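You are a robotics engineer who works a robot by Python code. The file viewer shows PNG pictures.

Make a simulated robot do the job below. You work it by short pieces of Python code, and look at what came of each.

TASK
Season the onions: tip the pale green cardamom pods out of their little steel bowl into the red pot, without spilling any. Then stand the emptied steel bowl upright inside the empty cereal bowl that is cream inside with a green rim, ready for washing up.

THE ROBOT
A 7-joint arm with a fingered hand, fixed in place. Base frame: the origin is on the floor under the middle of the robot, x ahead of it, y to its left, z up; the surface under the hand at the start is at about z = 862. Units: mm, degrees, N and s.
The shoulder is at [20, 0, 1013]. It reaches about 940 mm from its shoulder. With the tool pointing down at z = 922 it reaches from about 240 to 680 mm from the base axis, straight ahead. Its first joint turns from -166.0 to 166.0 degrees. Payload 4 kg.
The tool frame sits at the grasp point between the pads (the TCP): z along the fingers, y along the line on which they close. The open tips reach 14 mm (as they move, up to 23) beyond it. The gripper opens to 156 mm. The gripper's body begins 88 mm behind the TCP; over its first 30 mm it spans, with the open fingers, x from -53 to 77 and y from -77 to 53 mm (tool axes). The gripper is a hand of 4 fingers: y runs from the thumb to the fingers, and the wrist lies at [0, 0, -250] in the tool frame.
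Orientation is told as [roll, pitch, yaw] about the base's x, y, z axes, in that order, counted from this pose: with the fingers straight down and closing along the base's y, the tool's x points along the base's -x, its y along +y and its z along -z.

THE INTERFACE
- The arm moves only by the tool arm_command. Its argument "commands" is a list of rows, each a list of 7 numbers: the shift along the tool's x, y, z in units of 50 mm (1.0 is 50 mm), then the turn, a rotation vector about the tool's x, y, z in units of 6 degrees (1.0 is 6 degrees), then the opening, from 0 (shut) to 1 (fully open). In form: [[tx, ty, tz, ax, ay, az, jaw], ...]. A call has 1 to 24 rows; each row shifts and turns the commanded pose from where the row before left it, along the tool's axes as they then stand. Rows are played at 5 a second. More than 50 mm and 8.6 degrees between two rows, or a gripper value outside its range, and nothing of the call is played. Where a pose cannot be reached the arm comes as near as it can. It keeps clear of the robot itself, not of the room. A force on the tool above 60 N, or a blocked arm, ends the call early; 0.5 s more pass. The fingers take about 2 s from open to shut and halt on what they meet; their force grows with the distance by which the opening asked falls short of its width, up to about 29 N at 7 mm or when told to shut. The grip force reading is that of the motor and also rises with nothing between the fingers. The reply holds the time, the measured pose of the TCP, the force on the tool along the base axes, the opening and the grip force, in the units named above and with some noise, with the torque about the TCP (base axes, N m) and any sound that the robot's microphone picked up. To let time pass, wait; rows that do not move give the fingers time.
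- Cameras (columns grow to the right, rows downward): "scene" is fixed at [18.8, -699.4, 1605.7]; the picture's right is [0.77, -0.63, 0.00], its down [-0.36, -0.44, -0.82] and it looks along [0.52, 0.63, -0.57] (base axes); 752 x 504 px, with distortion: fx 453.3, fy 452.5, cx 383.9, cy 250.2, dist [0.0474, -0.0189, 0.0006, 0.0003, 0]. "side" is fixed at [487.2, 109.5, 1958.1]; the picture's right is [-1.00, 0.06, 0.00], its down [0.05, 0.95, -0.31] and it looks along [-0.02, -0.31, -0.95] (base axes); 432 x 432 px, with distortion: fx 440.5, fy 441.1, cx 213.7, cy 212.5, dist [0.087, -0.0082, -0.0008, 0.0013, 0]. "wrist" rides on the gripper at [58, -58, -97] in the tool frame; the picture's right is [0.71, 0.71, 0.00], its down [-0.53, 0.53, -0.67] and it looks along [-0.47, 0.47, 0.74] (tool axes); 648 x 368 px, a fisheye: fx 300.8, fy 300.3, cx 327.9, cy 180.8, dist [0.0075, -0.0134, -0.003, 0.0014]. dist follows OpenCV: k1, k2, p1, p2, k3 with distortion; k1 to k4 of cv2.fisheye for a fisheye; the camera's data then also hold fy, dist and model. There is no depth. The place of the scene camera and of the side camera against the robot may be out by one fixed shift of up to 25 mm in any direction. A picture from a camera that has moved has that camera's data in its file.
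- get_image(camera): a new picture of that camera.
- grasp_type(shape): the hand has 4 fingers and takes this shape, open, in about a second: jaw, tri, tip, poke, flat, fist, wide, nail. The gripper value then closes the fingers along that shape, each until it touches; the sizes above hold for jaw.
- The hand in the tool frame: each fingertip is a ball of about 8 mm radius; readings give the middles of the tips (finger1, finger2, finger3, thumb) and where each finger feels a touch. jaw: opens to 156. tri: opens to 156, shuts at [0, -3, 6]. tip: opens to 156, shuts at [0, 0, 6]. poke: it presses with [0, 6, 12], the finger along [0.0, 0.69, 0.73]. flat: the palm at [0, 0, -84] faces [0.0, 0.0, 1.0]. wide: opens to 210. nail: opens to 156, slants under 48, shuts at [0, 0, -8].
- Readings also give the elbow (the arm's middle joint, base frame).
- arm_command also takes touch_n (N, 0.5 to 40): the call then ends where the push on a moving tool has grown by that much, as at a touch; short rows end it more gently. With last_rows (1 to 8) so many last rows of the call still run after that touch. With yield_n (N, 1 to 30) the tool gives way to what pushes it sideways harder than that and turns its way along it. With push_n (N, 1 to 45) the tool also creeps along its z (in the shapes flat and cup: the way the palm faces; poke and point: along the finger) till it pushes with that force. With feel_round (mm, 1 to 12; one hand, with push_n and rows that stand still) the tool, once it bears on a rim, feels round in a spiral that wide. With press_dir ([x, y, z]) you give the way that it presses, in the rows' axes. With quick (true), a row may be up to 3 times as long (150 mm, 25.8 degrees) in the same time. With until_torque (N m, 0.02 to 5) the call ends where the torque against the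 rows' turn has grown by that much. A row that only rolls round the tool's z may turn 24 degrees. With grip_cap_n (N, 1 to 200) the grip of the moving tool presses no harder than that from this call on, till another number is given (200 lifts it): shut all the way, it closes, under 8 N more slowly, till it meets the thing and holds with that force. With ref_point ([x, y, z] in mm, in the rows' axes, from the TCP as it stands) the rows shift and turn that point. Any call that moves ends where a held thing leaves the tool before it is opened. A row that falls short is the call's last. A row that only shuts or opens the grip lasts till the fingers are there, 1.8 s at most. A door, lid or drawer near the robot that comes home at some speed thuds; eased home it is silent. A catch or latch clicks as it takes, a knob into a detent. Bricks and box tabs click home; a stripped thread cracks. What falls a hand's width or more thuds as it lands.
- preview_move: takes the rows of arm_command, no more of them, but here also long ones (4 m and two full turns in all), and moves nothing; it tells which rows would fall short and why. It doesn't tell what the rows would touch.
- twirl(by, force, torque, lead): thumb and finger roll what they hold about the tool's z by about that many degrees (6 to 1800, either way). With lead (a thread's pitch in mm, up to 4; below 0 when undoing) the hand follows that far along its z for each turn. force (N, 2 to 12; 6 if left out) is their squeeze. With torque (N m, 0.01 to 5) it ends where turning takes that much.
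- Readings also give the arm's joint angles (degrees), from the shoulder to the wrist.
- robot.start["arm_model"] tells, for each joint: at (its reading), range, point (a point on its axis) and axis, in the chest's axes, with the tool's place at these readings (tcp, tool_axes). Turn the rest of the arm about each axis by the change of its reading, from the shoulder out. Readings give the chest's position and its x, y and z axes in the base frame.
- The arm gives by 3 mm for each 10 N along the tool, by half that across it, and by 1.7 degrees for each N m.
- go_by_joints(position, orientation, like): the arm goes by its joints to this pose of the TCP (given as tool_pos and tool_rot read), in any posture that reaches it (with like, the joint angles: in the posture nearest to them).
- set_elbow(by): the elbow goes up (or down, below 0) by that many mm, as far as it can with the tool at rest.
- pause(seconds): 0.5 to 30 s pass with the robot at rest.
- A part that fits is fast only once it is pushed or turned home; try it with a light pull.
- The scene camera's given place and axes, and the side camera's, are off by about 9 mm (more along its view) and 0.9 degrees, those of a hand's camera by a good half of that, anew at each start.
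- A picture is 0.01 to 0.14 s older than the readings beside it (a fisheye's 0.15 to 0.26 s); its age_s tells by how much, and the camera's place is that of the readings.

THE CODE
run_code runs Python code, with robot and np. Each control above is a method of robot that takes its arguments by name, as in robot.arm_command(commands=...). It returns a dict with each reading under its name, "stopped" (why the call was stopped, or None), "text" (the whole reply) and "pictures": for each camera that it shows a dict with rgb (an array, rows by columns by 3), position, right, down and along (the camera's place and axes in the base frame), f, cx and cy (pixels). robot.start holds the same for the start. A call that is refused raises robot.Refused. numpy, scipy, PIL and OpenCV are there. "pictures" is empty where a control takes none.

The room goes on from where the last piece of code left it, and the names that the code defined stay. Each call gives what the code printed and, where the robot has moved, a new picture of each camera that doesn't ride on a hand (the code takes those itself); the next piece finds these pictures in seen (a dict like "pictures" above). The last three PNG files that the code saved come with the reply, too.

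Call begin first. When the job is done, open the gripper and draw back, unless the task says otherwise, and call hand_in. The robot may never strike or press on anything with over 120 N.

Request:
begin()

```text
The code runs in /workdir/runs/start0.
time: 0.0
tool_pos: [298.3, -2.1, 1234.3]
tool_rot: [-0.1, 0.0, 0.0]
wrist_force: [0.3, 0.8, 0.6]
ft_torque: [0.02, 0.0, -0.03]
grip_width: 155.8
gripper_force: 0.0
shape: jaw
fingertips: [[86.5, 0.2, 6.4], [0.3, 86.0, 6.2], [-86.1, 0.0, 6.1], [-0.3, -86.0, 6.2]]
joint angles: [-61.9, -24.8, -38.1, 88.4, 163.9, -110.8, 110.5]
elbow: [-12.4, -107.4, 1321.2]
chest position: [0.5, -0.3, 1012.5]
chest axes: [[1.0, 0.0, 0.0], [0.0, 1.0, 0.0], [0.0, 0.0, 1.0]]
at 0 s; pictures: scene, side
```

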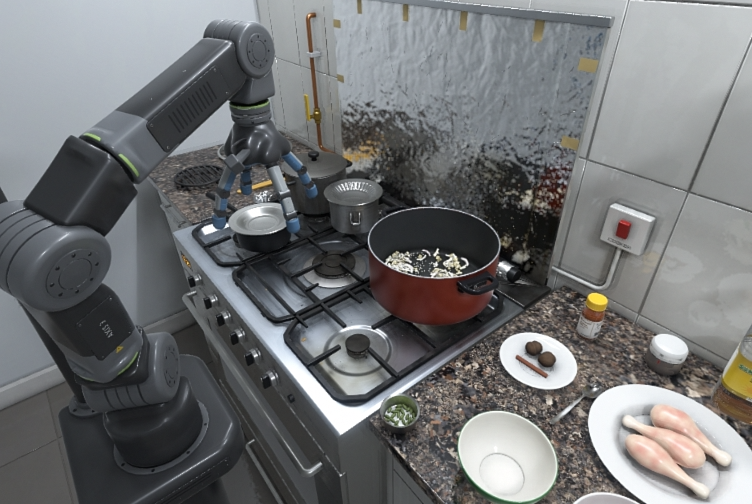

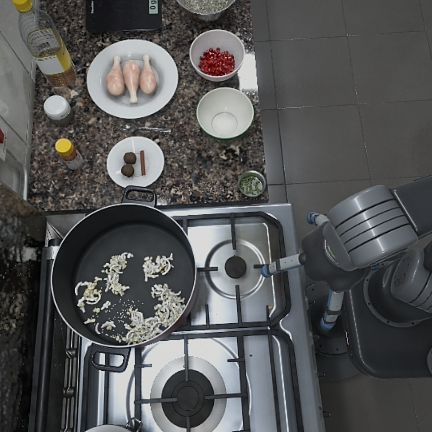

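```python
import numpy as np, cv2
from PIL import Image
print({k:(v if k!='pictures' else None) for k,v in robot.start.items()})
for k,p in robot.start['pictures'].items():
    print(k,{a:b for a,b in p.items() if a!='rgb'})
w=robot.get_image(camera='wrist')
print(w['text'])
p=w['pictures']['wrist']; print({a:b for a,b in p.items() if a!='rgb'})
Image.fromarray(p['rgb']).resize((1296,736),Image.LANCZOS).save('w.png')
def crop(rgb,box,s,name):
    im=Image.fromarray(rgb).crop(box); im=im.resize((im.width*s,im.height*s),Image.BICUBIC); im.save(name)
P0=robot.start['pictures']
crop(P0['scene']['rgb'],(340,340,600,504),5,'a.png')
crop(P0['side']['rgb'],(170,60,320,230),6,'b.png')
```

```text
{'stopped': None, 'text': 'time: 0.0\ntool_pos: [298.3, -2.1, 1234.3]\ntool_rot: [-0.1, 0.0, 0.0]\nwrist_force: [0.3, 0.8, 0.6]\nft_torque: [0.02, 0.0, -0.03]\ngrip_width: 155.8\ngripper_force: 0.0\nshape: jaw\nfingertips: [[86.5, 0.2, 6.4], [0.3, 86.0, 6.2], [-86.1, 0.0, 6.1], [-0.3, -86.0, 6.2]]\njoint angles: [-61.9, -24.8, -38.1, 88.4, 163.9, -110.8, 110.5]\nelbow: [-12.4, -107.4, 1321.2]\nchest position: [0.5, -0.3, 1012.5]\nchest axes: [[1.0, 0.0, 0.0], [0.0, 1.0, 0.0], [0.0, 0.0, 1.0]]', 'time': 0.0, 'tool_pos': [298.3, -2.1, 1234.3], 'tool_rot': [-0.1, 0.0, 0.0], 'wrist_force': [0.3, 0.8, 0.6], 'ft_torque': [0.02, 0.0, -0.03], 'grip_width': 155.8, 'gripper_force': 0.0, 'shape': 'jaw', 'fingertips': [[86.5, 0.2, 6.4], [0.3, 86.0, 6.2], [-86.1, 0.0, 6.1], [-0.3, -86.0, 6.2]], 'joint angles': [-61.9, -24.8, -38.1, 88.4, 163.9, -110.8, 110.5], 'elbow': [-12.4, -107.4, 1321.2], 'chest position': [0.5, -0.3, 1012.5], 'chest axes': [[1.0, 0.0, 0.0], [0.0, 1.0, 0.0], [0.0, 0.0, 1.0]], 'pictures': None, 'arm_model': {'at': [-61.85, -24.79, -38.15, 88.37, 163.86, -110.85, 110.49], 'range':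 [[-164.0, 164.0], [-84.0, 118.0], [-147.0, 147.0], [2.0, 147.0], [-164.0, 164.0], [-115.0, 55.0], [-172.0, 172.0]], 'point': [[20.0, 0.0, -164.7], [20.0, 0.0, 0.0], [0.7, -36.1, 88.7], [-11.6, -107.8, 308.0], [82.2, -83.7, 382.9], [299.1, -2.6, 470.9], [299.1, -2.7, 400.9]], 'axis': [[0.0, 0.0, -1.0], [-0.8817, 0.4718, 0.0], [-0.1978, -0.3696, 0.9079], [-0.4289, 0.8655, 0.2589], [0.8755, 0.3275, 0.3553], [0.3501, -0.9367, 0.0009], [-0.0002, -0.001, -1.0]], 'slides': [False, False, False, False, False, False, False], 'tcp': [299.0, -2.8, 220.5], 'tool_axes': [[-1.0, 0.0, 0.0002], [0.0, 1.0, -0.001], [-0.0002, -0.001, -1.0]]}}
scene {'position': array([  18.8, -699.4, 1605.7]), 'right': array([ 0.7733, -0.634 ,  0.    ]), 'down': array([-0.364 , -0.444 , -0.8187]), 'along': array([ 0.5191,  0.6332, -0.5742]), 'f': 453.3, 'cx': 383.9, 'cy': 250.2, 'fy': 452.5, 'dist': array([ 0.0474, -0.0189,  0.0006,  0.0003,  0.    ]), 'model': 'radial', 'age_s': 0.057}
wrist {'position': array([ 242.1,  -61.2, 1330.8]), 'right': array([-0.7081,  0.7061, -0.0014]), 'down': array([0.5248, 0.5277, 0.6679]), 'along': array([ 0.4724,  0.4722, -0.7442]), 'f': 300.8, 'cx': 327.9, 'cy': 180.8, 'fy': 300.3, 'dist': array([ 0.0075, -0.0134, -0.003 ,  0.0014]), 'model': 'fisheye', 'age_s': 0.19}
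side {'position': array([ 487.2,  109.5, 1958.1]), 'right': array([-0.9984,  0.0573,  0.    ]), 'down': array([ 0.0545,  0.9502, -0.3069]), 'along': array([-0.0176, -0.3064, -0.9517]), 'f': 440.5, 'cx': 213.7, 'cy': 212.5, 'fy': 441.1, 'dist': array([ 0.087 , -0.0082, -0.0008,  0.0013,  0.    ]), 'model': 'radial', 'age_s': 0.046}
taken
{'position': array([ 242.1,  -61.2, 1330.8]), 'right': array([-0.7081,  0.7061, -0.0014]), 'down': array([0.5248, 0.5277, 0.6679]), 'along': array([ 0.4724,  0.4722, -0.7442]), 'f': 300.8, 'cx': 327.9, 'cy': 180.8, 'fy': 300.3, 'dist': array([ 0.0075, -0.0134, -0.003 ,  0.0014]), 'model': 'fisheye', 'age_s': 0.19}
at 0 s; pictures: w.png, a.png, b.png
```

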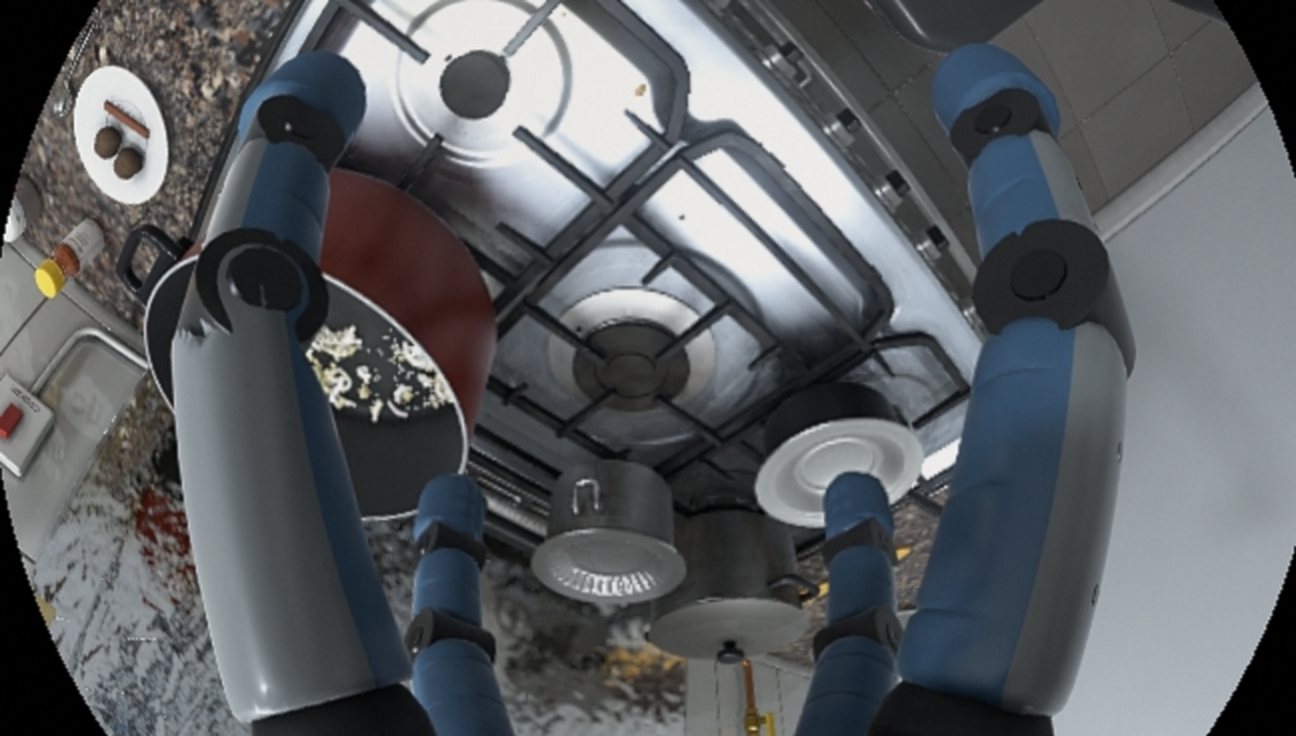

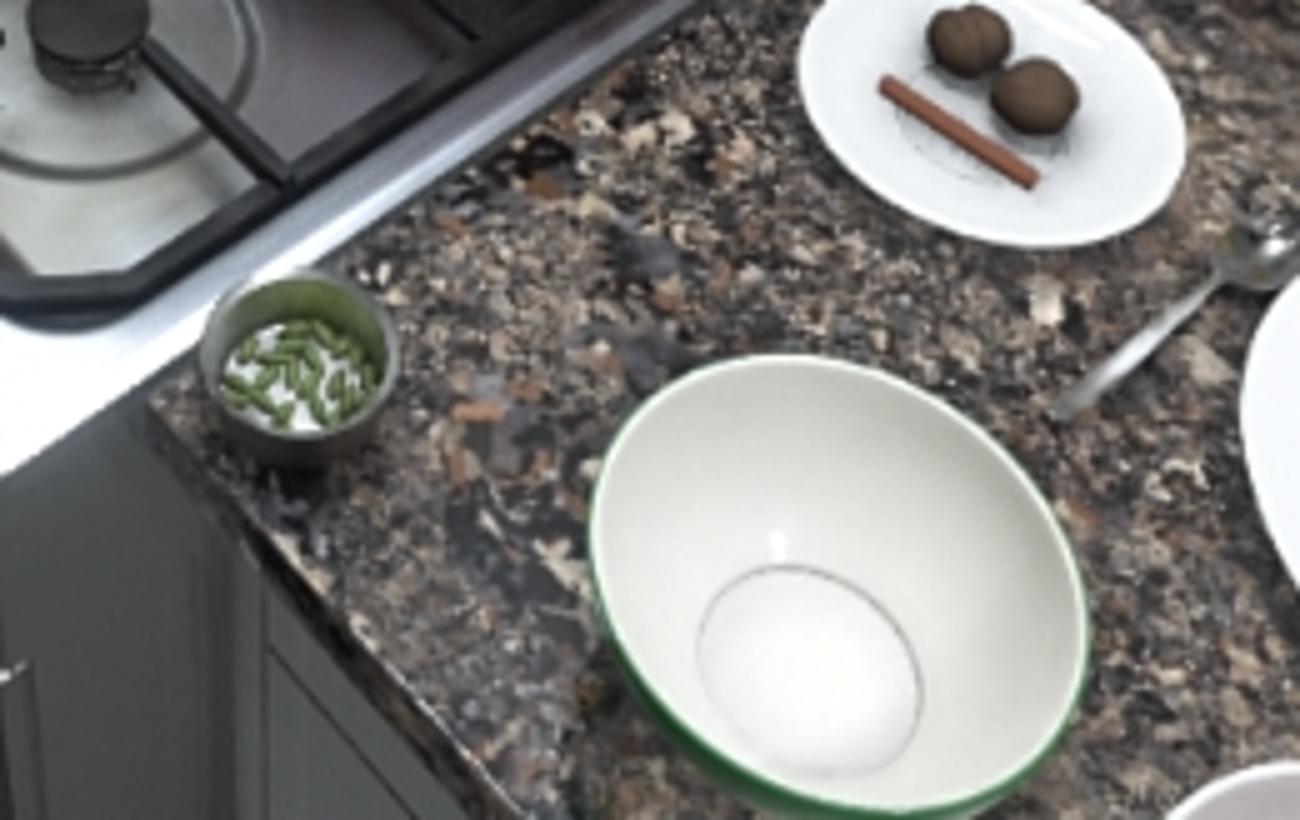

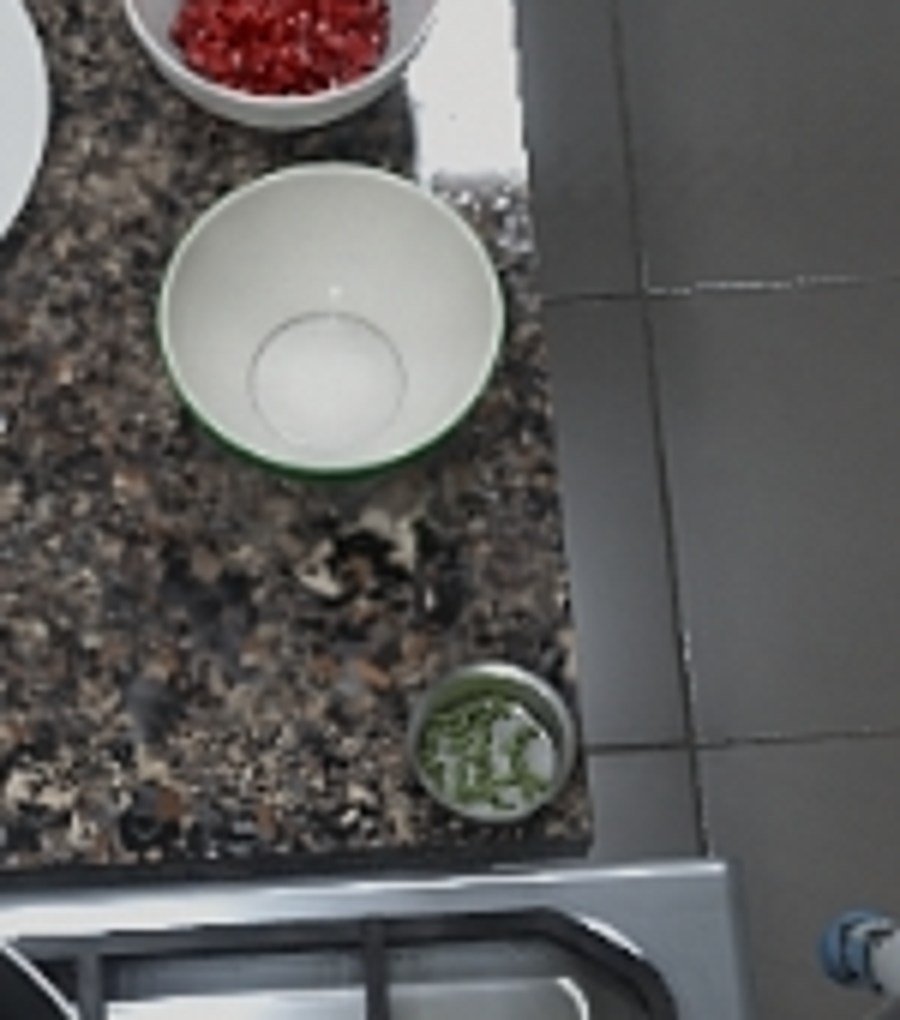

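```python
from scipy.spatial.transform import Rotation as Rot
from scipy.optimize import least_squares
def Kof(p): return np.array([[p['f'],0,p['cx']],[0,p['fy'],p['cy']],[0,0,1.]])
def Rc(p): return np.stack([p['right'],p['down'],p['along']],1)
def ray(p,u,v):
    pt=np.array([[[u,v]]],float)
    if p['model']=='fisheye': q=cv2.fisheye.undistortPoints(pt,Kof(p),np.array(p['dist'],float))
    else: q=cv2.undistortPoints(pt,Kof(p),np.array(p['dist'],float))
    d=Rc(p)@np.array([q[0,0,0],q[0,0,1],1]); return d/np.linalg.norm(d)
def proj(p,X):
    X=np.atleast_2d(X).astype(float); c=(X-p['position'])@Rc(p)
    if p['model']=='fisheye':
        r=np.hypot(c[:,0],c[:,1]); th=np.arctan2(r,c[:,2]); k=p['dist']
        td=th*(1+k[0]*th**2+k[1]*th**4+k[2]*th**6+k[3]*th**8)
        return np.stack([p['f']*td*c[:,0]/r+p['cx'],p['fy']*td*c[:,1]/r+p['cy']],1)
    q,_=cv2.projectPoints(c.reshape(-1,1,3),np.zeros(3),np.zeros(3),Kof(p),np.array(p['dist'],float)); return q.reshape(-1,2)
def onz(p,u,v,z):
    d=ray(p,u,v); return p['position']+d*(z-p['position'][2])/d[2]
def tri(obs):
    A=np.zeros((3,3));b=np.zeros(3)
    for p,u,v in obs:
        d=ray(p,u,v);M=np.eye(3)-np.outer(d,d);A+=M;b+=M@p['position']
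    X=np.linalg.solve(A,b)
    return X.round(1),[round(float(np.linalg.norm(np.cross(X-p['position'],ray(p,u,v)))),1) for p,u,v in obs]
sc,sd=P0['scene'],P0['side']
def A(x,y): return (340+x/5-.5,340+y/5-.5)
def B(x,y): return (170+x/6-.5,60+y/6-.5)
print('steel rim',tri([(sc,*A(299,355)),(sd,*B(491,742))]))
print('cereal rim',tri([(sc,*A(838,585)),(sd,*B(331,318))]))
print('cereal bottom',tri([(sc,*A(809,671)),(sd,*B(328,381))]))
print('counter corner',tri([(sc,*A(148,402)),(sd,*B(591,852))]))
print('burner',tri([(sc,357,343),(sd,235.5,266.5)]))
print('pot',tri([(sc,434,242),(sd,123.5,275.5)]))
def fitcirc(obs,x0):
    def f(x):
        r=[]
        for p,pts in obs:
            for u,v in pts:
                X=onz(p,u,v,x[2]); r.append(np.hypot(*(X[:2]-x[:2]))-x[3])
        return r
    s=least_squares(f,x0); return s.x.round(1),np.round(s.fun,1)
print(fitcirc([(sc,[A(199,355),A(400,355),A(297,269),A(300,441)]),(sd,[B(408,742),B(575,742),B(491,661),B(491,822)])],[380,-330,900,35]))
print(fitcirc([(sc,[A(588,530),A(1092,650),A(790,353),A(890,815)]),(sd,[B(156,318),B(508,318),B(331,162),B(331,474)])],[440,-480,930,75]))
print(fitcirc([(sc,[(368,238),(500,243),(432,207),(432,280)]),(sd,[(51,278),(196,275),(124,204),(124,347)])],[680,-100,1050,150]))
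crop(sc['rgb'],(340,180,540,340),6,'a.png')
crop(sd['rgb'],(30,170,230,390),5,'b.png')
```

```text
steel rim (array([ 366.8, -314.5,  880. ]), [3.3, 3.3])
cereal rim (array([ 425.8, -505.5,  917.9]), [3.9, 3.9])
cereal bottom (array([ 425.8, -503.7,  865.3]), [3.6, 3.6])
counter corner (array([ 324.4, -274.2,  845. ]), [5.2, 5.2])
burner (array([ 423.3, -103.5,  846.3]), [4.5, 4.5])
pot (array([680.5, -72. , 993.4]), [6.8, 6.8])
(array([ 366.9, -314.3,  882. ,   36.9]), array([-3.4,  3.5, -0. , -0.8, -3.4,  2.5, -0.9,  2.6]))
(array([ 426. , -502.1,  925. ,   77.1]), array([-4.1,  4. ,  0.7, -1.5, -2.8,  3.8, -2.2,  2.2]))
(array([ 674.5,  -76.4, 1008. ,  155.2]), array([-5. ,  5.4,  0.6, -0.6, -4. ,  4.4, -3.3,  2.5]))
at 0 s; pictures: a.png, b.png
```

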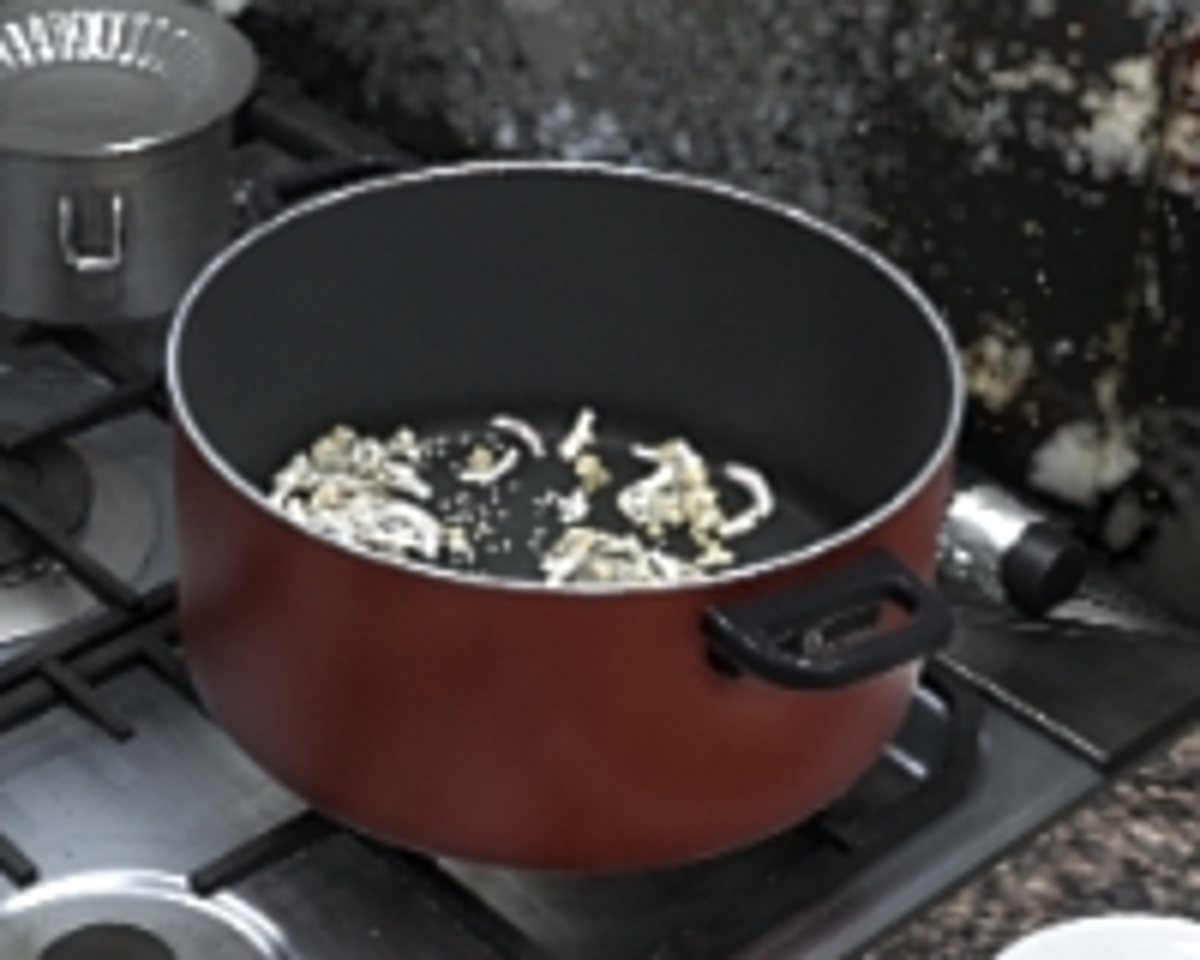

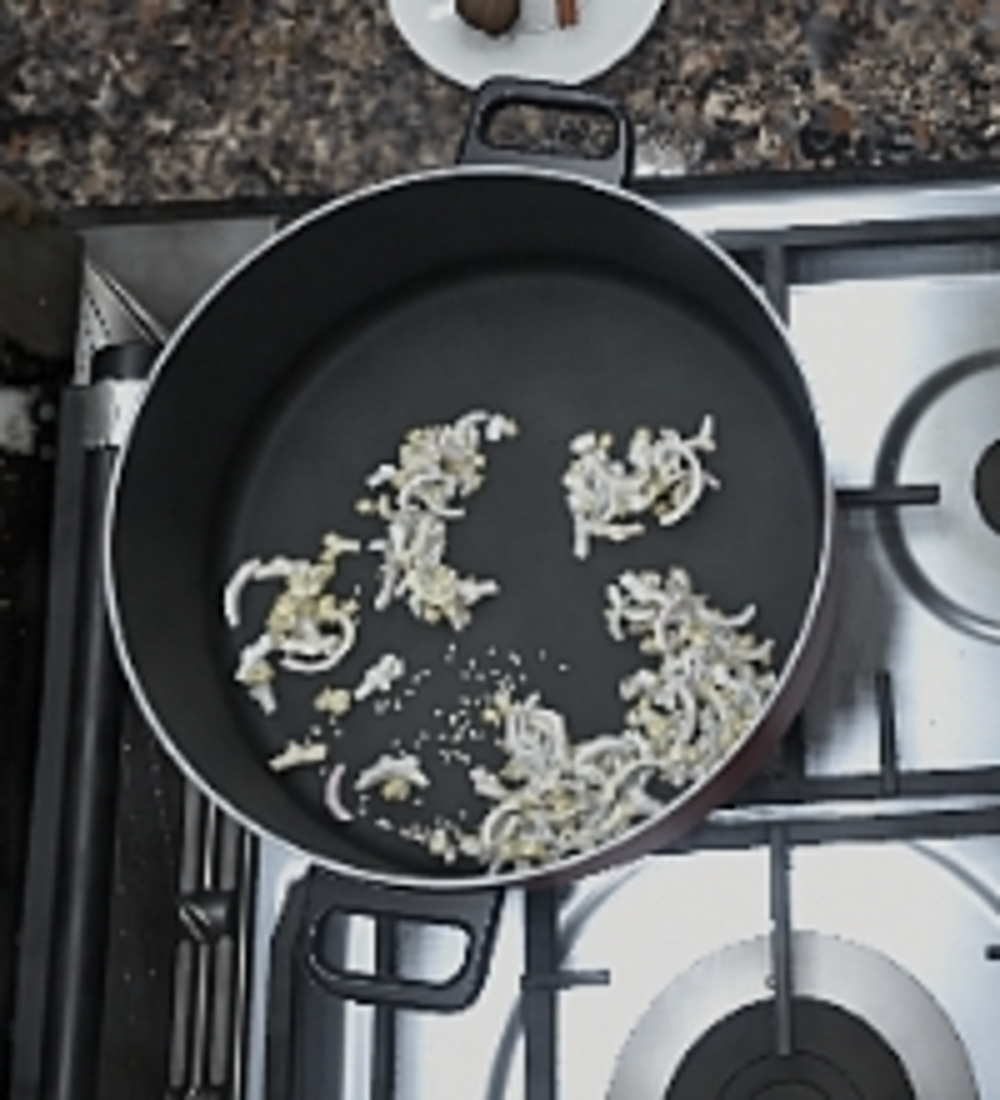

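```python
AM=robot.start['arm_model']
at=np.array(AM['at']);rng=np.array(AM['range']);pts=np.array(AM['point']);axs=np.array(AM['axis']);axs/=np.linalg.norm(axs,axis=1)[:,None]
CH=np.array([0,0,1013.])
R0=np.diag([-1.,1,-1])
def fk(q):
    R=np.eye(3);t=np.zeros(3);P=[]
    for i in range(7):
        P.append(R@pts[i]+t+CH)
        Ri=Rot.from_rotvec(axs[i]*np.radians(q[i]-at[i])).as_matrix()
        t=t+R@(pts[i]-Ri@pts[i]);R=R@Ri
    return R@np.array(AM['tcp'])+t+CH,R@np.array(AM['tool_axes']).T,np.array(P)
def rpy2R(r): return Rot.from_euler('xyz',r,degrees=True).as_matrix()@R0
def R2rpy(R): return Rot.from_matrix(R@R0.T).as_euler('xyz',degrees=True)
def ik(pos,R,q0,w=0.02,ez=None):
    def f(q):
        p,Rr,P=fk(q)
        r=list(p-pos)+list(Rot.from_matrix(Rr@R.T).as_rotvec()*300)+list(w*(q-q0))
        if ez is not None: r.append(0.1*(P[3][2]-ez))
        return r
    s=least_squares(f,np.clip(q0,rng[:,0]+1,rng[:,1]-1),bounds=(rng[:,0],rng[:,1]))
    return s.x,np.linalg.norm(s.fun[:6])
def Rz(a): return Rot.from_euler('z',a,degrees=True).as_matrix()
def pourR(yaw,az,tilt):
    # az: direction in which the mouth turns (wrist goes to that side)
    p=np.array([np.cos(np.radians(az)),np.sin(np.radians(az)),0]);ax=np.cross([0,0,1],p)
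    return Rot.from_rotvec(ax*np.radians(tilt)).as_matrix()@Rz(yaw)@R0
np.set_printoptions(suppress=True,precision=1,linewidth=160)
print(fk(at))
q=at.copy()
for y in (0,45,90,135,180):
    q,e=ik(np.array([367,-314,1000.]),Rz(y)@R0,q);print('yaw',y,q,round(e,1),fk(q)[2][3])
q=at.copy()
for y in (0,-45,-90,-135,-180):
    q,e=ik(np.array([367,-314,1000.]),Rz(y)@R0,q);print('yaw',y,q,round(e,1),fk(q)[2][3])
```

```text
(array([ 299. ,   -2.8, 1233.5]), array([[-1.,  0., -0.],
       [ 0.,  1., -0.],
       [ 0., -0., -1.]]), array([[  20. ,    0. ,  848.3],
       [  20. ,    0. , 1013. ],
       [   0.7,  -36.1, 1101.7],
       [ -11.6, -107.8, 1321. ],
       [  82.2,  -83.7, 1395.9],
       [ 299.1,   -2.6, 1483.9],
       [ 299.1,   -2.7, 1413.9]]))
yaw 0 [-78.8 -52.2 -84.3  94.3 128.1 -91.9  85.7] 0.0 [   6.9 -257.5 1215.5]
yaw 45 [-80.  -59.  -79.2  94.3 121.9 -97.   44.3] 0.0 [   8.3 -277.9 1186.5]
yaw 90 [ -81.6  -65.   -74.9   94.3  116.7 -101.8    2. ] 0.0 [  12.8 -293.1 1159.7]
yaw 135 [ -83.2  -70.   -71.1   94.3  112.3 -106.1  -40.9] 0.0 [  19.3 -304.  1135.8]
yaw 180 [ -84.9  -74.2  -67.9   94.3  108.5 -109.9  -84.4] 0.0 [  26.6 -311.5 1115.1]
yaw 0 [-78.8 -52.2 -84.3  94.3 128.1 -91.9  85.7] 0.0 [   6.9 -257.5 1215.5]
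yaw -45 [-78.4 -43.6 -91.2  94.3 136.3 -86.1 125.5] 0.0 [  11.  -228.1 1248.3]
yaw -90 [-79.6 -35.  -99.3  94.3 145.  -81.2 164.4] 0.0 [  21.4 -195.4 1276.3]
yaw -135 [ -90.8  -20.9 -129.7   91.6  164.   -75.5  172. ] 102.0 [  50.7 -137.8 1308.9]
yaw -180 [ -77.3  -21.8 -129.2   91.   164.   -75.8  172. ] 300.1 [  16.7 -145.8 1306.6]
at 0 s; pictures: none, as the robot has not moved
```

```python
from scipy.optimize import minimize
potc=np.array([670,-78.])
def elbow_family(pos,R,n=60,seed=0):
    r=np.random.default_rng(seed);out=[]
    for i in range(n):
        q0=r.uniform(rng[:,0],rng[:,1]);q0[0]=r.uniform(-120,60)
        q,e=ik(pos,R,q0,w=0.005)
        if e<1: out.append(q)
    return out
for az in (180,200,225,250):
    p=np.array([np.cos(np.radians(az)),np.sin(np.radians(az)),0])
    yaw=az-45
    pos=np.r_[potc+p[:2]*50,1140]
    R=pourR(yaw,az,125)
    fam=elbow_family(pos,R,40)
    fam=[q for q in fam if fk(q)[2][3][2]>1000]
    fam.sort(key=lambda q:fk(q)[2][3][1])
    print('az',az,'wrist',pos-250*R[:,2])
    for q in fam: print('   ',q,fk(q)[2][3],round(np.min(np.minimum(q-rng[:,0],rng[:,1]-q))))
```

```text
az 180 wrist [415.2 -78.  996.6]
    [  76.8   91.6   88.2  121.6  132.5   55.  -104.4] [ 130.4 -308.5 1002.4] 0
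    [  76.8   91.6   88.2  121.6  132.5   55.  -104.4] [ 130.4 -308.5 1002.4] 0
    [  76.8   91.6   88.2  121.6  132.5   55.  -104.4] [ 130.4 -308.5 1002.4] 0
    [ 76.5  85.7  85.4 121.6 -46.3 -59.   80. ] [ 132.  -307.4 1034.5] 25
    [-103.7  -84.   -95.4  121.6  -45.9  -60.1   81.3] [ 132.6 -306.4 1043.6] 0
    [-103.7  -84.   -95.4  121.6  -45.9  -60.1   81.3] [ 132.6 -306.4 1043.6] 0
    [ 75.1  74.6  80.1 121.6 -43.2 -66.1  88.1] [ 136.8 -295.6 1093.2] 25
    [-105.8  -70.2 -102.2  121.6  -41.7  -68.9   91.4] [ 139.3 -287.4 1116. ] 14
    [ 55.4  38.4  49.9 121.6 -25.4 -86.8 118.4] [ 169.1 -166.  1253.2] 25
    [ 49.7  34.8  43.1 121.6 -22.5 -88.6 122.5] [ 174.2 -142.6 1264.8] 25
    [ 34.7  29.3  26.  121.6 -16.6 -91.6 130.8] [ 184.4  -94.1 1280.6] 23
    [  6.3  26.8  -5.4 121.6  -7.7 -94.2 142.8] [ 198.7  -23.1 1286.9] 21
    [  5.4  26.9  -6.4 121.6  -7.4 -94.2 143.2] [ 199.1  -21.  1286.8] 21
    [ -5.8  28.  -18.6 121.7  -3.8 -94.7 148. ] [ 204.4    6.7 1284. ] 20
    [-17.3  30.7 -31.6 121.7   0.5 -94.8 153.7] [ 210.5   39.  1276.9] 18
    [-40.5  45.4 -59.3 121.7  14.2 -92.4 172. ] [ 227.3  134.7 1228.3] 0
    [-40.5  45.4 -59.3 121.7  14.2 -92.4 172. ] [ 227.3  134.7 1228.3] 0
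    [ -49.7   62.6  -73.4  121.7   25.7  -86.6 -172. ] [ 237.3  201.2 1153.6] 0
    [ -49.7   62.6  -73.4  121.7   25.7  -86.6 -172. ] [ 237.3  201.2 1153.6] 0
    [ -49.7   62.6  -73.4  121.7   25.7  -86.6 -172. ] [ 237.3  201.2 1153.6] 0
    [ -49.7   62.6  -73.4  121.7   25.7  -86.6 -172. ] [ 237.3  201.2 1153.6] 0
    [ -50.    63.5  -74.   121.7   26.2  -86.2 -171.2] [ 237.7  203.9 1149.1] 1
    [ -54.5   90.7  -87.8  121.7   39.4  -72.4 -149.8] [ 239.5  243.5 1007.3] 22
az 200 wrist [ 430.6 -165.1  996.6]
    [ 82.7  89.7  87.4 113.3 103.2  38.8 -62.1] [  98.  -318.4 1012.9] 16
    [-97.7 -84.  -95.9 113.4 105.7  43.9 -60.1] [ 100.  -316.5 1043.3] 0
    [-97.7 -84.  -95.9 113.3 -74.4 -43.9 119.9] [ 100.  -316.5 1043.3] 0
    [-98.1 -80.6 -97.8 113.3 -72.9 -46.8 121.1] [ 101.8 -313.8 1061.1] 3
    [ 81.7  79.4  81.5 113.3 -72.3 -47.9 121.6] [ 102.5 -312.6 1067.2] 34
    [ 80.1  71.2  76.4 113.3 111.5  55.  -55.2] [ 109.2 -300.4 1109.5] 0
    [ 80.1  71.2  76.4 113.3 111.5  55.  -55.2] [ 109.2 -300.4 1109.5] 0
    [-100.9  -67.6 -106.1  113.3  -66.7  -58.2  126.4] [ 113.  -292.7 1127.6] 16
    [ 64.2  44.   50.2 113.3 -52.7 -79.  139.3] [ 151.9 -206.6 1230.7] 33
    [ 57.5  39.4  41.7 113.3 -48.9 -83.5 143.1] [ 163.5 -179.2 1247. ] 29
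    [ 14.2  31.6  -8.9 113.3 -30.2 -98.6 161.1] [ 214.5  -55.2 1271.1] 11
    [ 12.7  31.7 -10.6 113.3 -29.6 -98.9 161.7] [ 216.   -51.2 1270.7] 10
    [   2.4   33.4  -22.6  113.3  -24.7 -101.3  166.5] [ 227.3  -22.8 1266. ] 6
    [   1.5   33.6  -23.5  113.3  -24.2 -101.5  166.9] [ 228.2  -20.4 1265.4] 5
    [   0.5   33.8  -24.7  113.3  -23.7 -101.7  167.4] [ 229.4  -17.4 1264.7] 5
    [  -7.5   36.5  -34.2  113.3  -19.  -103.5  172. ] [ 239.2    7.7 1256.7] 0
    [  -7.5   36.5  -34.2  113.3  -19.  -103.5  172. ] [ 239.2    7.7 1256.7] 0
    [ -25.3   49.   -57.2  113.3   -2.7 -106.5 -172. ] [ 267.5   82.6 1211.5] 0
    [ -25.3   49.   -57.2  113.3   -2.7 -106.5 -172. ] [ 267.5   82.6 1211.5] 0
    [ -25.5   49.1  -57.4  113.3   -2.5 -106.5 -171.8] [ 267.8   83.3 1210.9] 0
    [ -32.3   60.1  -68.3  113.3    9.3 -105.8 -160.3] [ 282.8  125.4 1163.6] 9
    [ -36.9   74.2  -78.3  113.4   22.8 -102.1 -147. ] [ 294.1  160.4 1094.5] 13
az 225 wrist [ 489.8 -258.2  996.6]
    [-103.1  -84.   -97.7   91.4   63.2   52.    -4.2] [ 129.5 -307.6 1042.1] 0
    [-103.1  -84.   -97.7   91.4   63.2   52.    -4.2] [ 129.5 -307.6 1042.1] 0
    [-103.1  -84.   -97.7   91.4   63.2   52.    -4.2] [ 129.5 -307.6 1042.1] 0
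    [-103.1  -84.   -97.7   91.4   63.2   52.    -4.2] [ 129.5 -307.6 1042.1] 0
    [76.3 80.4 79.  91.4 67.7 55.  -5.9] [ 131.8 -304.5 1060.2] 0
    [76.3 80.4 79.  91.4 67.7 55.  -5.9] [ 131.8 -304.5 1060.2] 0
    [76.3 80.4 79.  91.4 67.7 55.  -5.9] [ 131.8 -304.5 1060.2] 0
    [-105.2  -74.4 -106.8   91.3 -105.   -60.4  172. ] [ 137.6 -296.1 1090.5] 0
    [  74.7   74.3   73.1   91.3 -105.   -60.4  172. ] [ 137.6 -296.  1090.5] 0
    [ 55.5  49.7  36.7  91.3 -75.  -87.3 172. ] [ 190. -208. 1201.] 0
    [ 55.5  49.7  36.7  91.3 -75.  -87.3 172. ] [ 190. -208. 1201.] 0
    [-124.5  -49.7 -143.3   91.3  -75.   -87.3  172. ] [ 190. -208. 1201.] 0
    [ 55.5  49.7  36.7  91.3 -75.  -87.3 172. ] [ 190. -208. 1201.] 0
    [ 55.5  49.7  36.7  91.3 -75.  -87.3 172. ] [ 190. -208. 1201.] 0
    [ 55.5  49.7  36.7  91.3 -75.  -87.3 172. ] [ 190. -208. 1201.] 0
    [  11.3   45.7  -23.6   91.3  -39.3 -112.1 -172. ] [ 269.1  -65.2 1216. ] 0
    [   4.7   48.3  -33.    91.3  -32.1 -115.  -167.6] [ 281.6  -41.8 1206.1] 0
    [   4.7   48.3  -33.    91.3  -32.1 -115.  -167.6] [ 281.6  -41.8 1206.1] 0
    [   4.7   48.3  -33.    91.3  -32.1 -115.  -167.6] [ 281.6  -41.8 1206.1] 0
    [ -19.5   86.   -84.1   91.4   32.1 -115.  -124.2] [ 338.9   73.6 1031.8] 0
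    [ -19.7   88.5  -86.3   91.4   35.4 -113.8 -122.2] [ 339.1   74.8 1019.2] 1
az 250 wrist [ 582.9 -317.4  996.6]
    [-122.3  -84.  -104.    55.2 -129.8  -81.8 -150.7] [ 224.2 -255.3 1038.2] 0
    [-122.3  -84.  -104.    55.2 -129.8  -81.8 -150.7] [ 224.2 -255.3 1038.2] 0
    [  36.    63.    13.6   55.2  -72.7 -107.7 -155.8] [ 273.2 -173.3 1128.6] 7
    [  25.9   62.5   -7.3   55.2  -54.5 -115.  -151.9] [ 293.2 -137.9 1130.6] 0
    [  25.9   62.5   -7.3   55.2  -54.5 -115.  -151.9] [ 293.2 -137.9 1130.6] 0
    [  25.9   62.5   -7.3   55.2  -54.5 -115.  -151.9] [ 293.2 -137.9 1130.6] 0
    [  25.9   62.5   -7.3   55.2  -54.5 -115.  -151.9] [ 293.2 -137.9 1130.6] 0
at 0 s; pictures: none, as the robot has not moved
```

```python
ST={'r':robot.start}
def cur():
    r=ST['r'];return np.array(r['tool_pos'],float),rpy2R(r['tool_rot'])
CMD={'p':cur()[0],'R':cur()[1],'g':1.0}
def rows_for(poses,g=None,start=None):
    p,R=start if start else (CMD['p'],CMD['R']);rows=[]
    for w in poses:
        p2,R2=w[0],w[1];gg=w[2] if len(w)>2 else (CMD['g'] if g is None else g)
        rows.append([float(x) for x in list(R.T@(p2-p)/50)+list(np.degrees(Rot.from_matrix(R.T@R2).as_rotvec())/6)+[gg]])
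        p,R=p2,R2
    return rows
def interp(p1,R1,p2,R2,step=25,ast=6,ease=True):
    rv=Rot.from_matrix(R2@R1.T).as_rotvec()
    n=int(max(1,np.ceil(max(np.linalg.norm(p2-p1)/step,np.degrees(np.linalg.norm(rv))/ast))))
    s=np.arange(1,n+1)/n
    if ease and n>=3:
        w=np.r_[0.33,0.66,np.ones(n-1),0.66,0.33]; s=np.cumsum(w)/w.sum()
    return [(p1+(p2-p1)*t,Rot.from_rotvec(rv*t).as_matrix()@R1) for t in s]
def show(r):
    print({k:r.get(k) for k in ('time','stopped','tool_pos','tool_rot','wrist_force','grip_width','gripper_force','joint angles','elbow')})
    ex=[l for l in r['text'].split('\n') if not l.startswith(('time','tool_','wrist_f','grip','joint a','elbow','chest','shape'))]
    print('   ',ex)
def play(poses,g=None,quiet=False,**kw):
    for i in range(0,len(poses),24):
        ch=poses[i:i+24]
        rows=rows_for(ch,g)
        r=robot.arm_command(commands=rows,**kw);ST['r']=r
        CMD['g']=rows[-1][6]
        if r['stopped']:
            CMD['p'],CMD['R']=cur();show(r);return r
        CMD['p'],CMD['R']=ch[-1][0],ch[-1][1]
    if not quiet: show(r)
    return r
def move(p,R=None,step=25,ast=6,g=None,**kw):
    R=CMD['R'] if R is None else R
    return play(interp(CMD['p'],CMD['R'],np.array(p,float),R,step,ast),g,**kw)
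def hold(n=3,g=None,**kw): return play([(CMD['p'],CMD['R'])]*n,g,**kw)
WV=[]
def wrist(name='w.png',s=2):
    p=robot.get_image(camera='wrist')['pictures']['wrist'];WV.append(p)
    Image.fromarray(p['rgb']).resize((648*s,368*s),Image.BICUBIC).save(name);return p
ps=interp(CMD['p'],CMD['R'],np.array([400,-314,1060.]),Rz(135)@R0,30,7.5)
print(len(ps))
print(robot.preview_move(commands=rows_for(ps))['text'])
play(ps);hold(3)
w1=wrist()
```

```text
22
every row is in reach
fingertips at the last pose, as now bent (base frame): [[462.0, -375.0, 1054.0], [340.0, -375.0, 1054.0], [340.0, -254.0, 1054.0], [462.0, -254.0, 1054.0]]
{'time': 4.8, 'stopped': None, 'tool_pos': [402.2, -314.3, 1059.6], 'tool_rot': [-0.3, -0.3, 135.0], 'wrist_force': [0.7, 0.7, 0.2], 'grip_width': 155.8, 'gripper_force': 0.0, 'joint angles': [-89.9, -57.0, -78.5, 80.0, 122.0, -105.0, -47.3], 'elbow': [54.6, -266.5, 1198.7]}
    ['ft_torque: [0.01, -0.02, -0.02]', 'fingertips: [[86.5, 0.2, 6.4], [0.3, 86.0, 6.2], [-86.1, 0.0, 6.1], [-0.3, -86.0, 6.2]]', "joints allow a turn about the tool's z of: [240.0, -130.0]"]
{'time': 5.5, 'stopped': None, 'tool_pos': [402.2, -314.4, 1059.6], 'tool_rot': [-0.2, -0.2, 134.9], 'wrist_force': [-0.7, 0.1, -0.2], 'grip_width': 155.8, 'gripper_force': 0.1, 'joint angles': [-89.8, -57.0, -78.5, 80.1, 122.0, -104.9, -47.2], 'elbow': [54.6, -266.5, 1198.7]}
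    ['mean force: [-0.1, -0.02, -0.12]', 'ft_torque: [-0.02, -0.01, -0.02]', 'fingertips: [[86.5, 0.2, 6.4], [0.3, 86.0, 6.2], [-86.1, 0.0, 6.1], [-0.3, -86.0, 6.2]]', "joints allow a turn about the tool's z of: [240.0, -130.0]"]
at 6 s; pictures: scene, side, w.png
```

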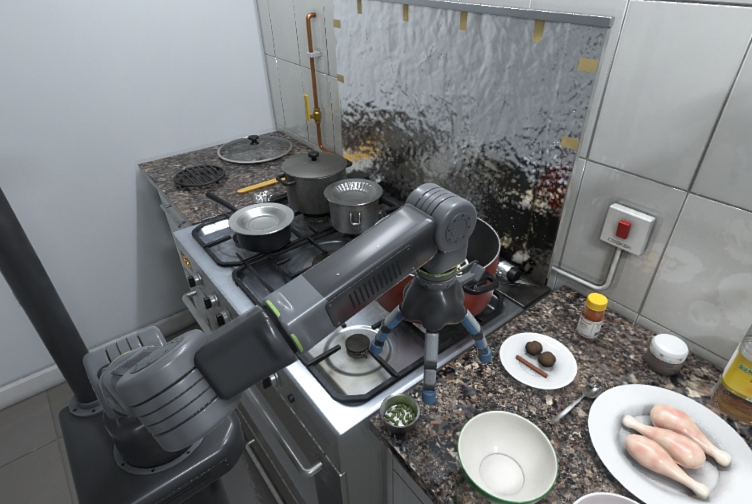

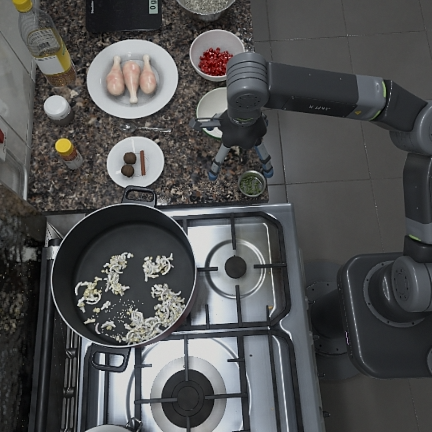

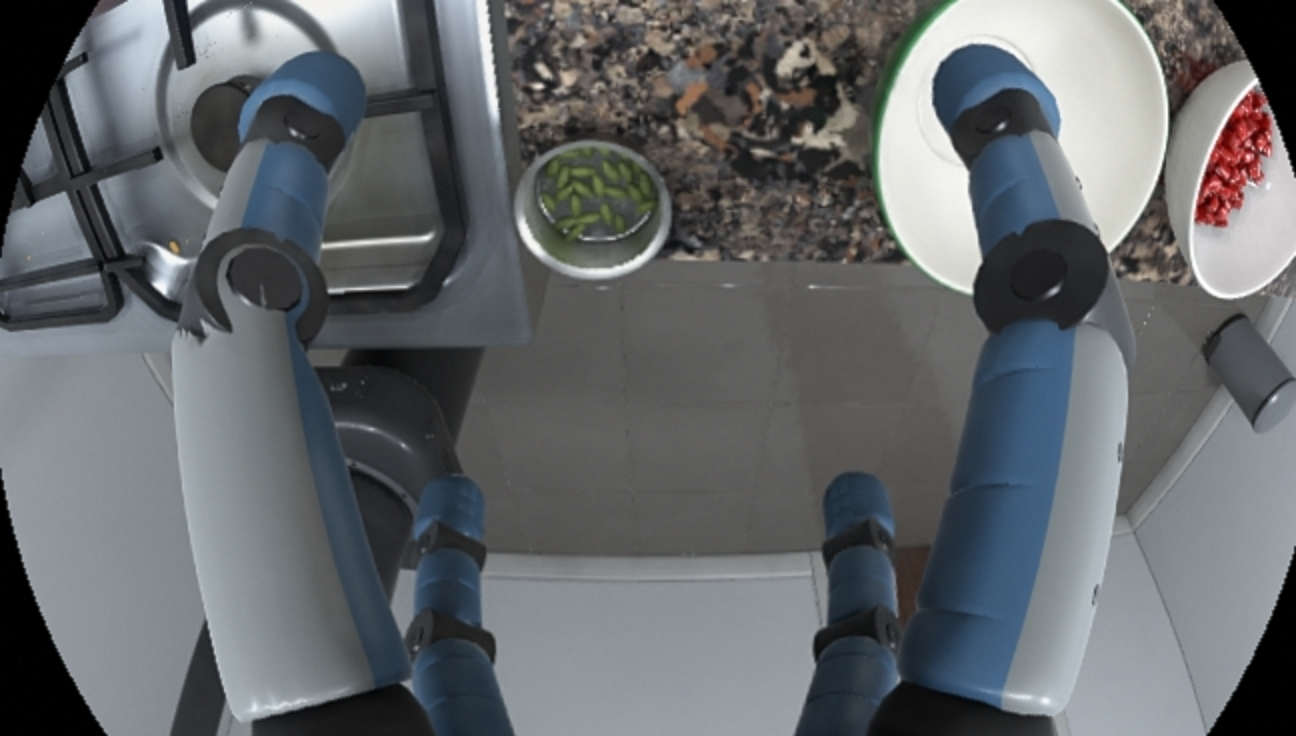

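```python
move([375,-295,965],Rz(135)@R0,quiet=True);hold(4)
w2=wrist('w2.png')
move([375,-295,985],Rz(45)@R0,ast=8,quiet=True);hold(4)
w3=wrist('w3.png')
move([375,-310,1000],Rz(-45)@R0,ast=8,quiet=True);hold(4)
w4=wrist('w4.png')
```

```text
{'time': 8.3, 'stopped': None, 'tool_pos': [375.3, -294.7, 965.2], 'tool_rot': [-0.2, -0.2, 134.9], 'wrist_force': [-0.2, 0.0, -0.4], 'grip_width': 155.8, 'gripper_force': 0.1, 'joint angles': [-81.2, -62.5, -80.2, 99.1, 119.1, -94.3, -41.0], 'elbow': [12.5, -291.2, 1167.8]}
    ['mean force: [-0.04, 0.18, -0.05]', 'ft_torque: [0.03, -0.01, -0.02]', 'fingertips: [[86.5, 0.2, 6.4], [0.3, 86.0, 6.2], [-86.1, 0.0, 6.1], [-0.3, -86.0, 6.2]]', "joints allow a turn about the tool's z of: [240.0, -130.0]"]
{'time': 12.6, 'stopped': None, 'tool_pos': [377.6, -297.0, 984.4], 'tool_rot': [-0.1, -0.2, 45.1], 'wrist_force': [-0.7, -0.3, 1.4], 'grip_width': 155.8, 'gripper_force': 0.0, 'joint angles': [-79.5, -45.8, -89.8, 97.3, 134.0, -84.8, 39.7], 'elbow': [16.0, -237.7, 1240.9]}
    ['mean force: [-0.2, -0.12, 0.26]', 'ft_torque: [0.02, 0.02, -0.01]', 'fingertips: [[86.5, 0.2, 6.4], [0.3, 86.0, 6.2], [-86.1, 0.0, 6.1], [-0.3, -86.0, 6.2]]', "joints allow a turn about the tool's z of: [150.0, -220.0]"]
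{'time': 16.9, 'stopped': None, 'tool_pos': [376.6, -310.9, 999.8], 'tool_rot': [0.0, -0.1, -44.9], 'wrist_force': [-0.3, -0.1, -0.2], 'grip_width': 155.8, 'gripper_force': 0.2, 'joint angles': [-82.0, -35.1, -100.7, 93.3, 145.1, -81.0, 120.0], 'elbow': [28.5, -197.3, 1276.4]}
    ['mean force: [-0.23, -0.19, -0.15]', 'ft_torque: [0.01, -0.01, 0.01]', 'fingertips: [[86.5, 0.2, 6.4], [0.3, 86.0, 6.2], [-86.1, 0.0, 6.1], [-0.3, -86.0, 6.2]]', "joints allow a turn about the tool's z of: [60.0, -310.0]"]
at 17 s; pictures: scene, side, w2.png, w3.png, w4.png
```

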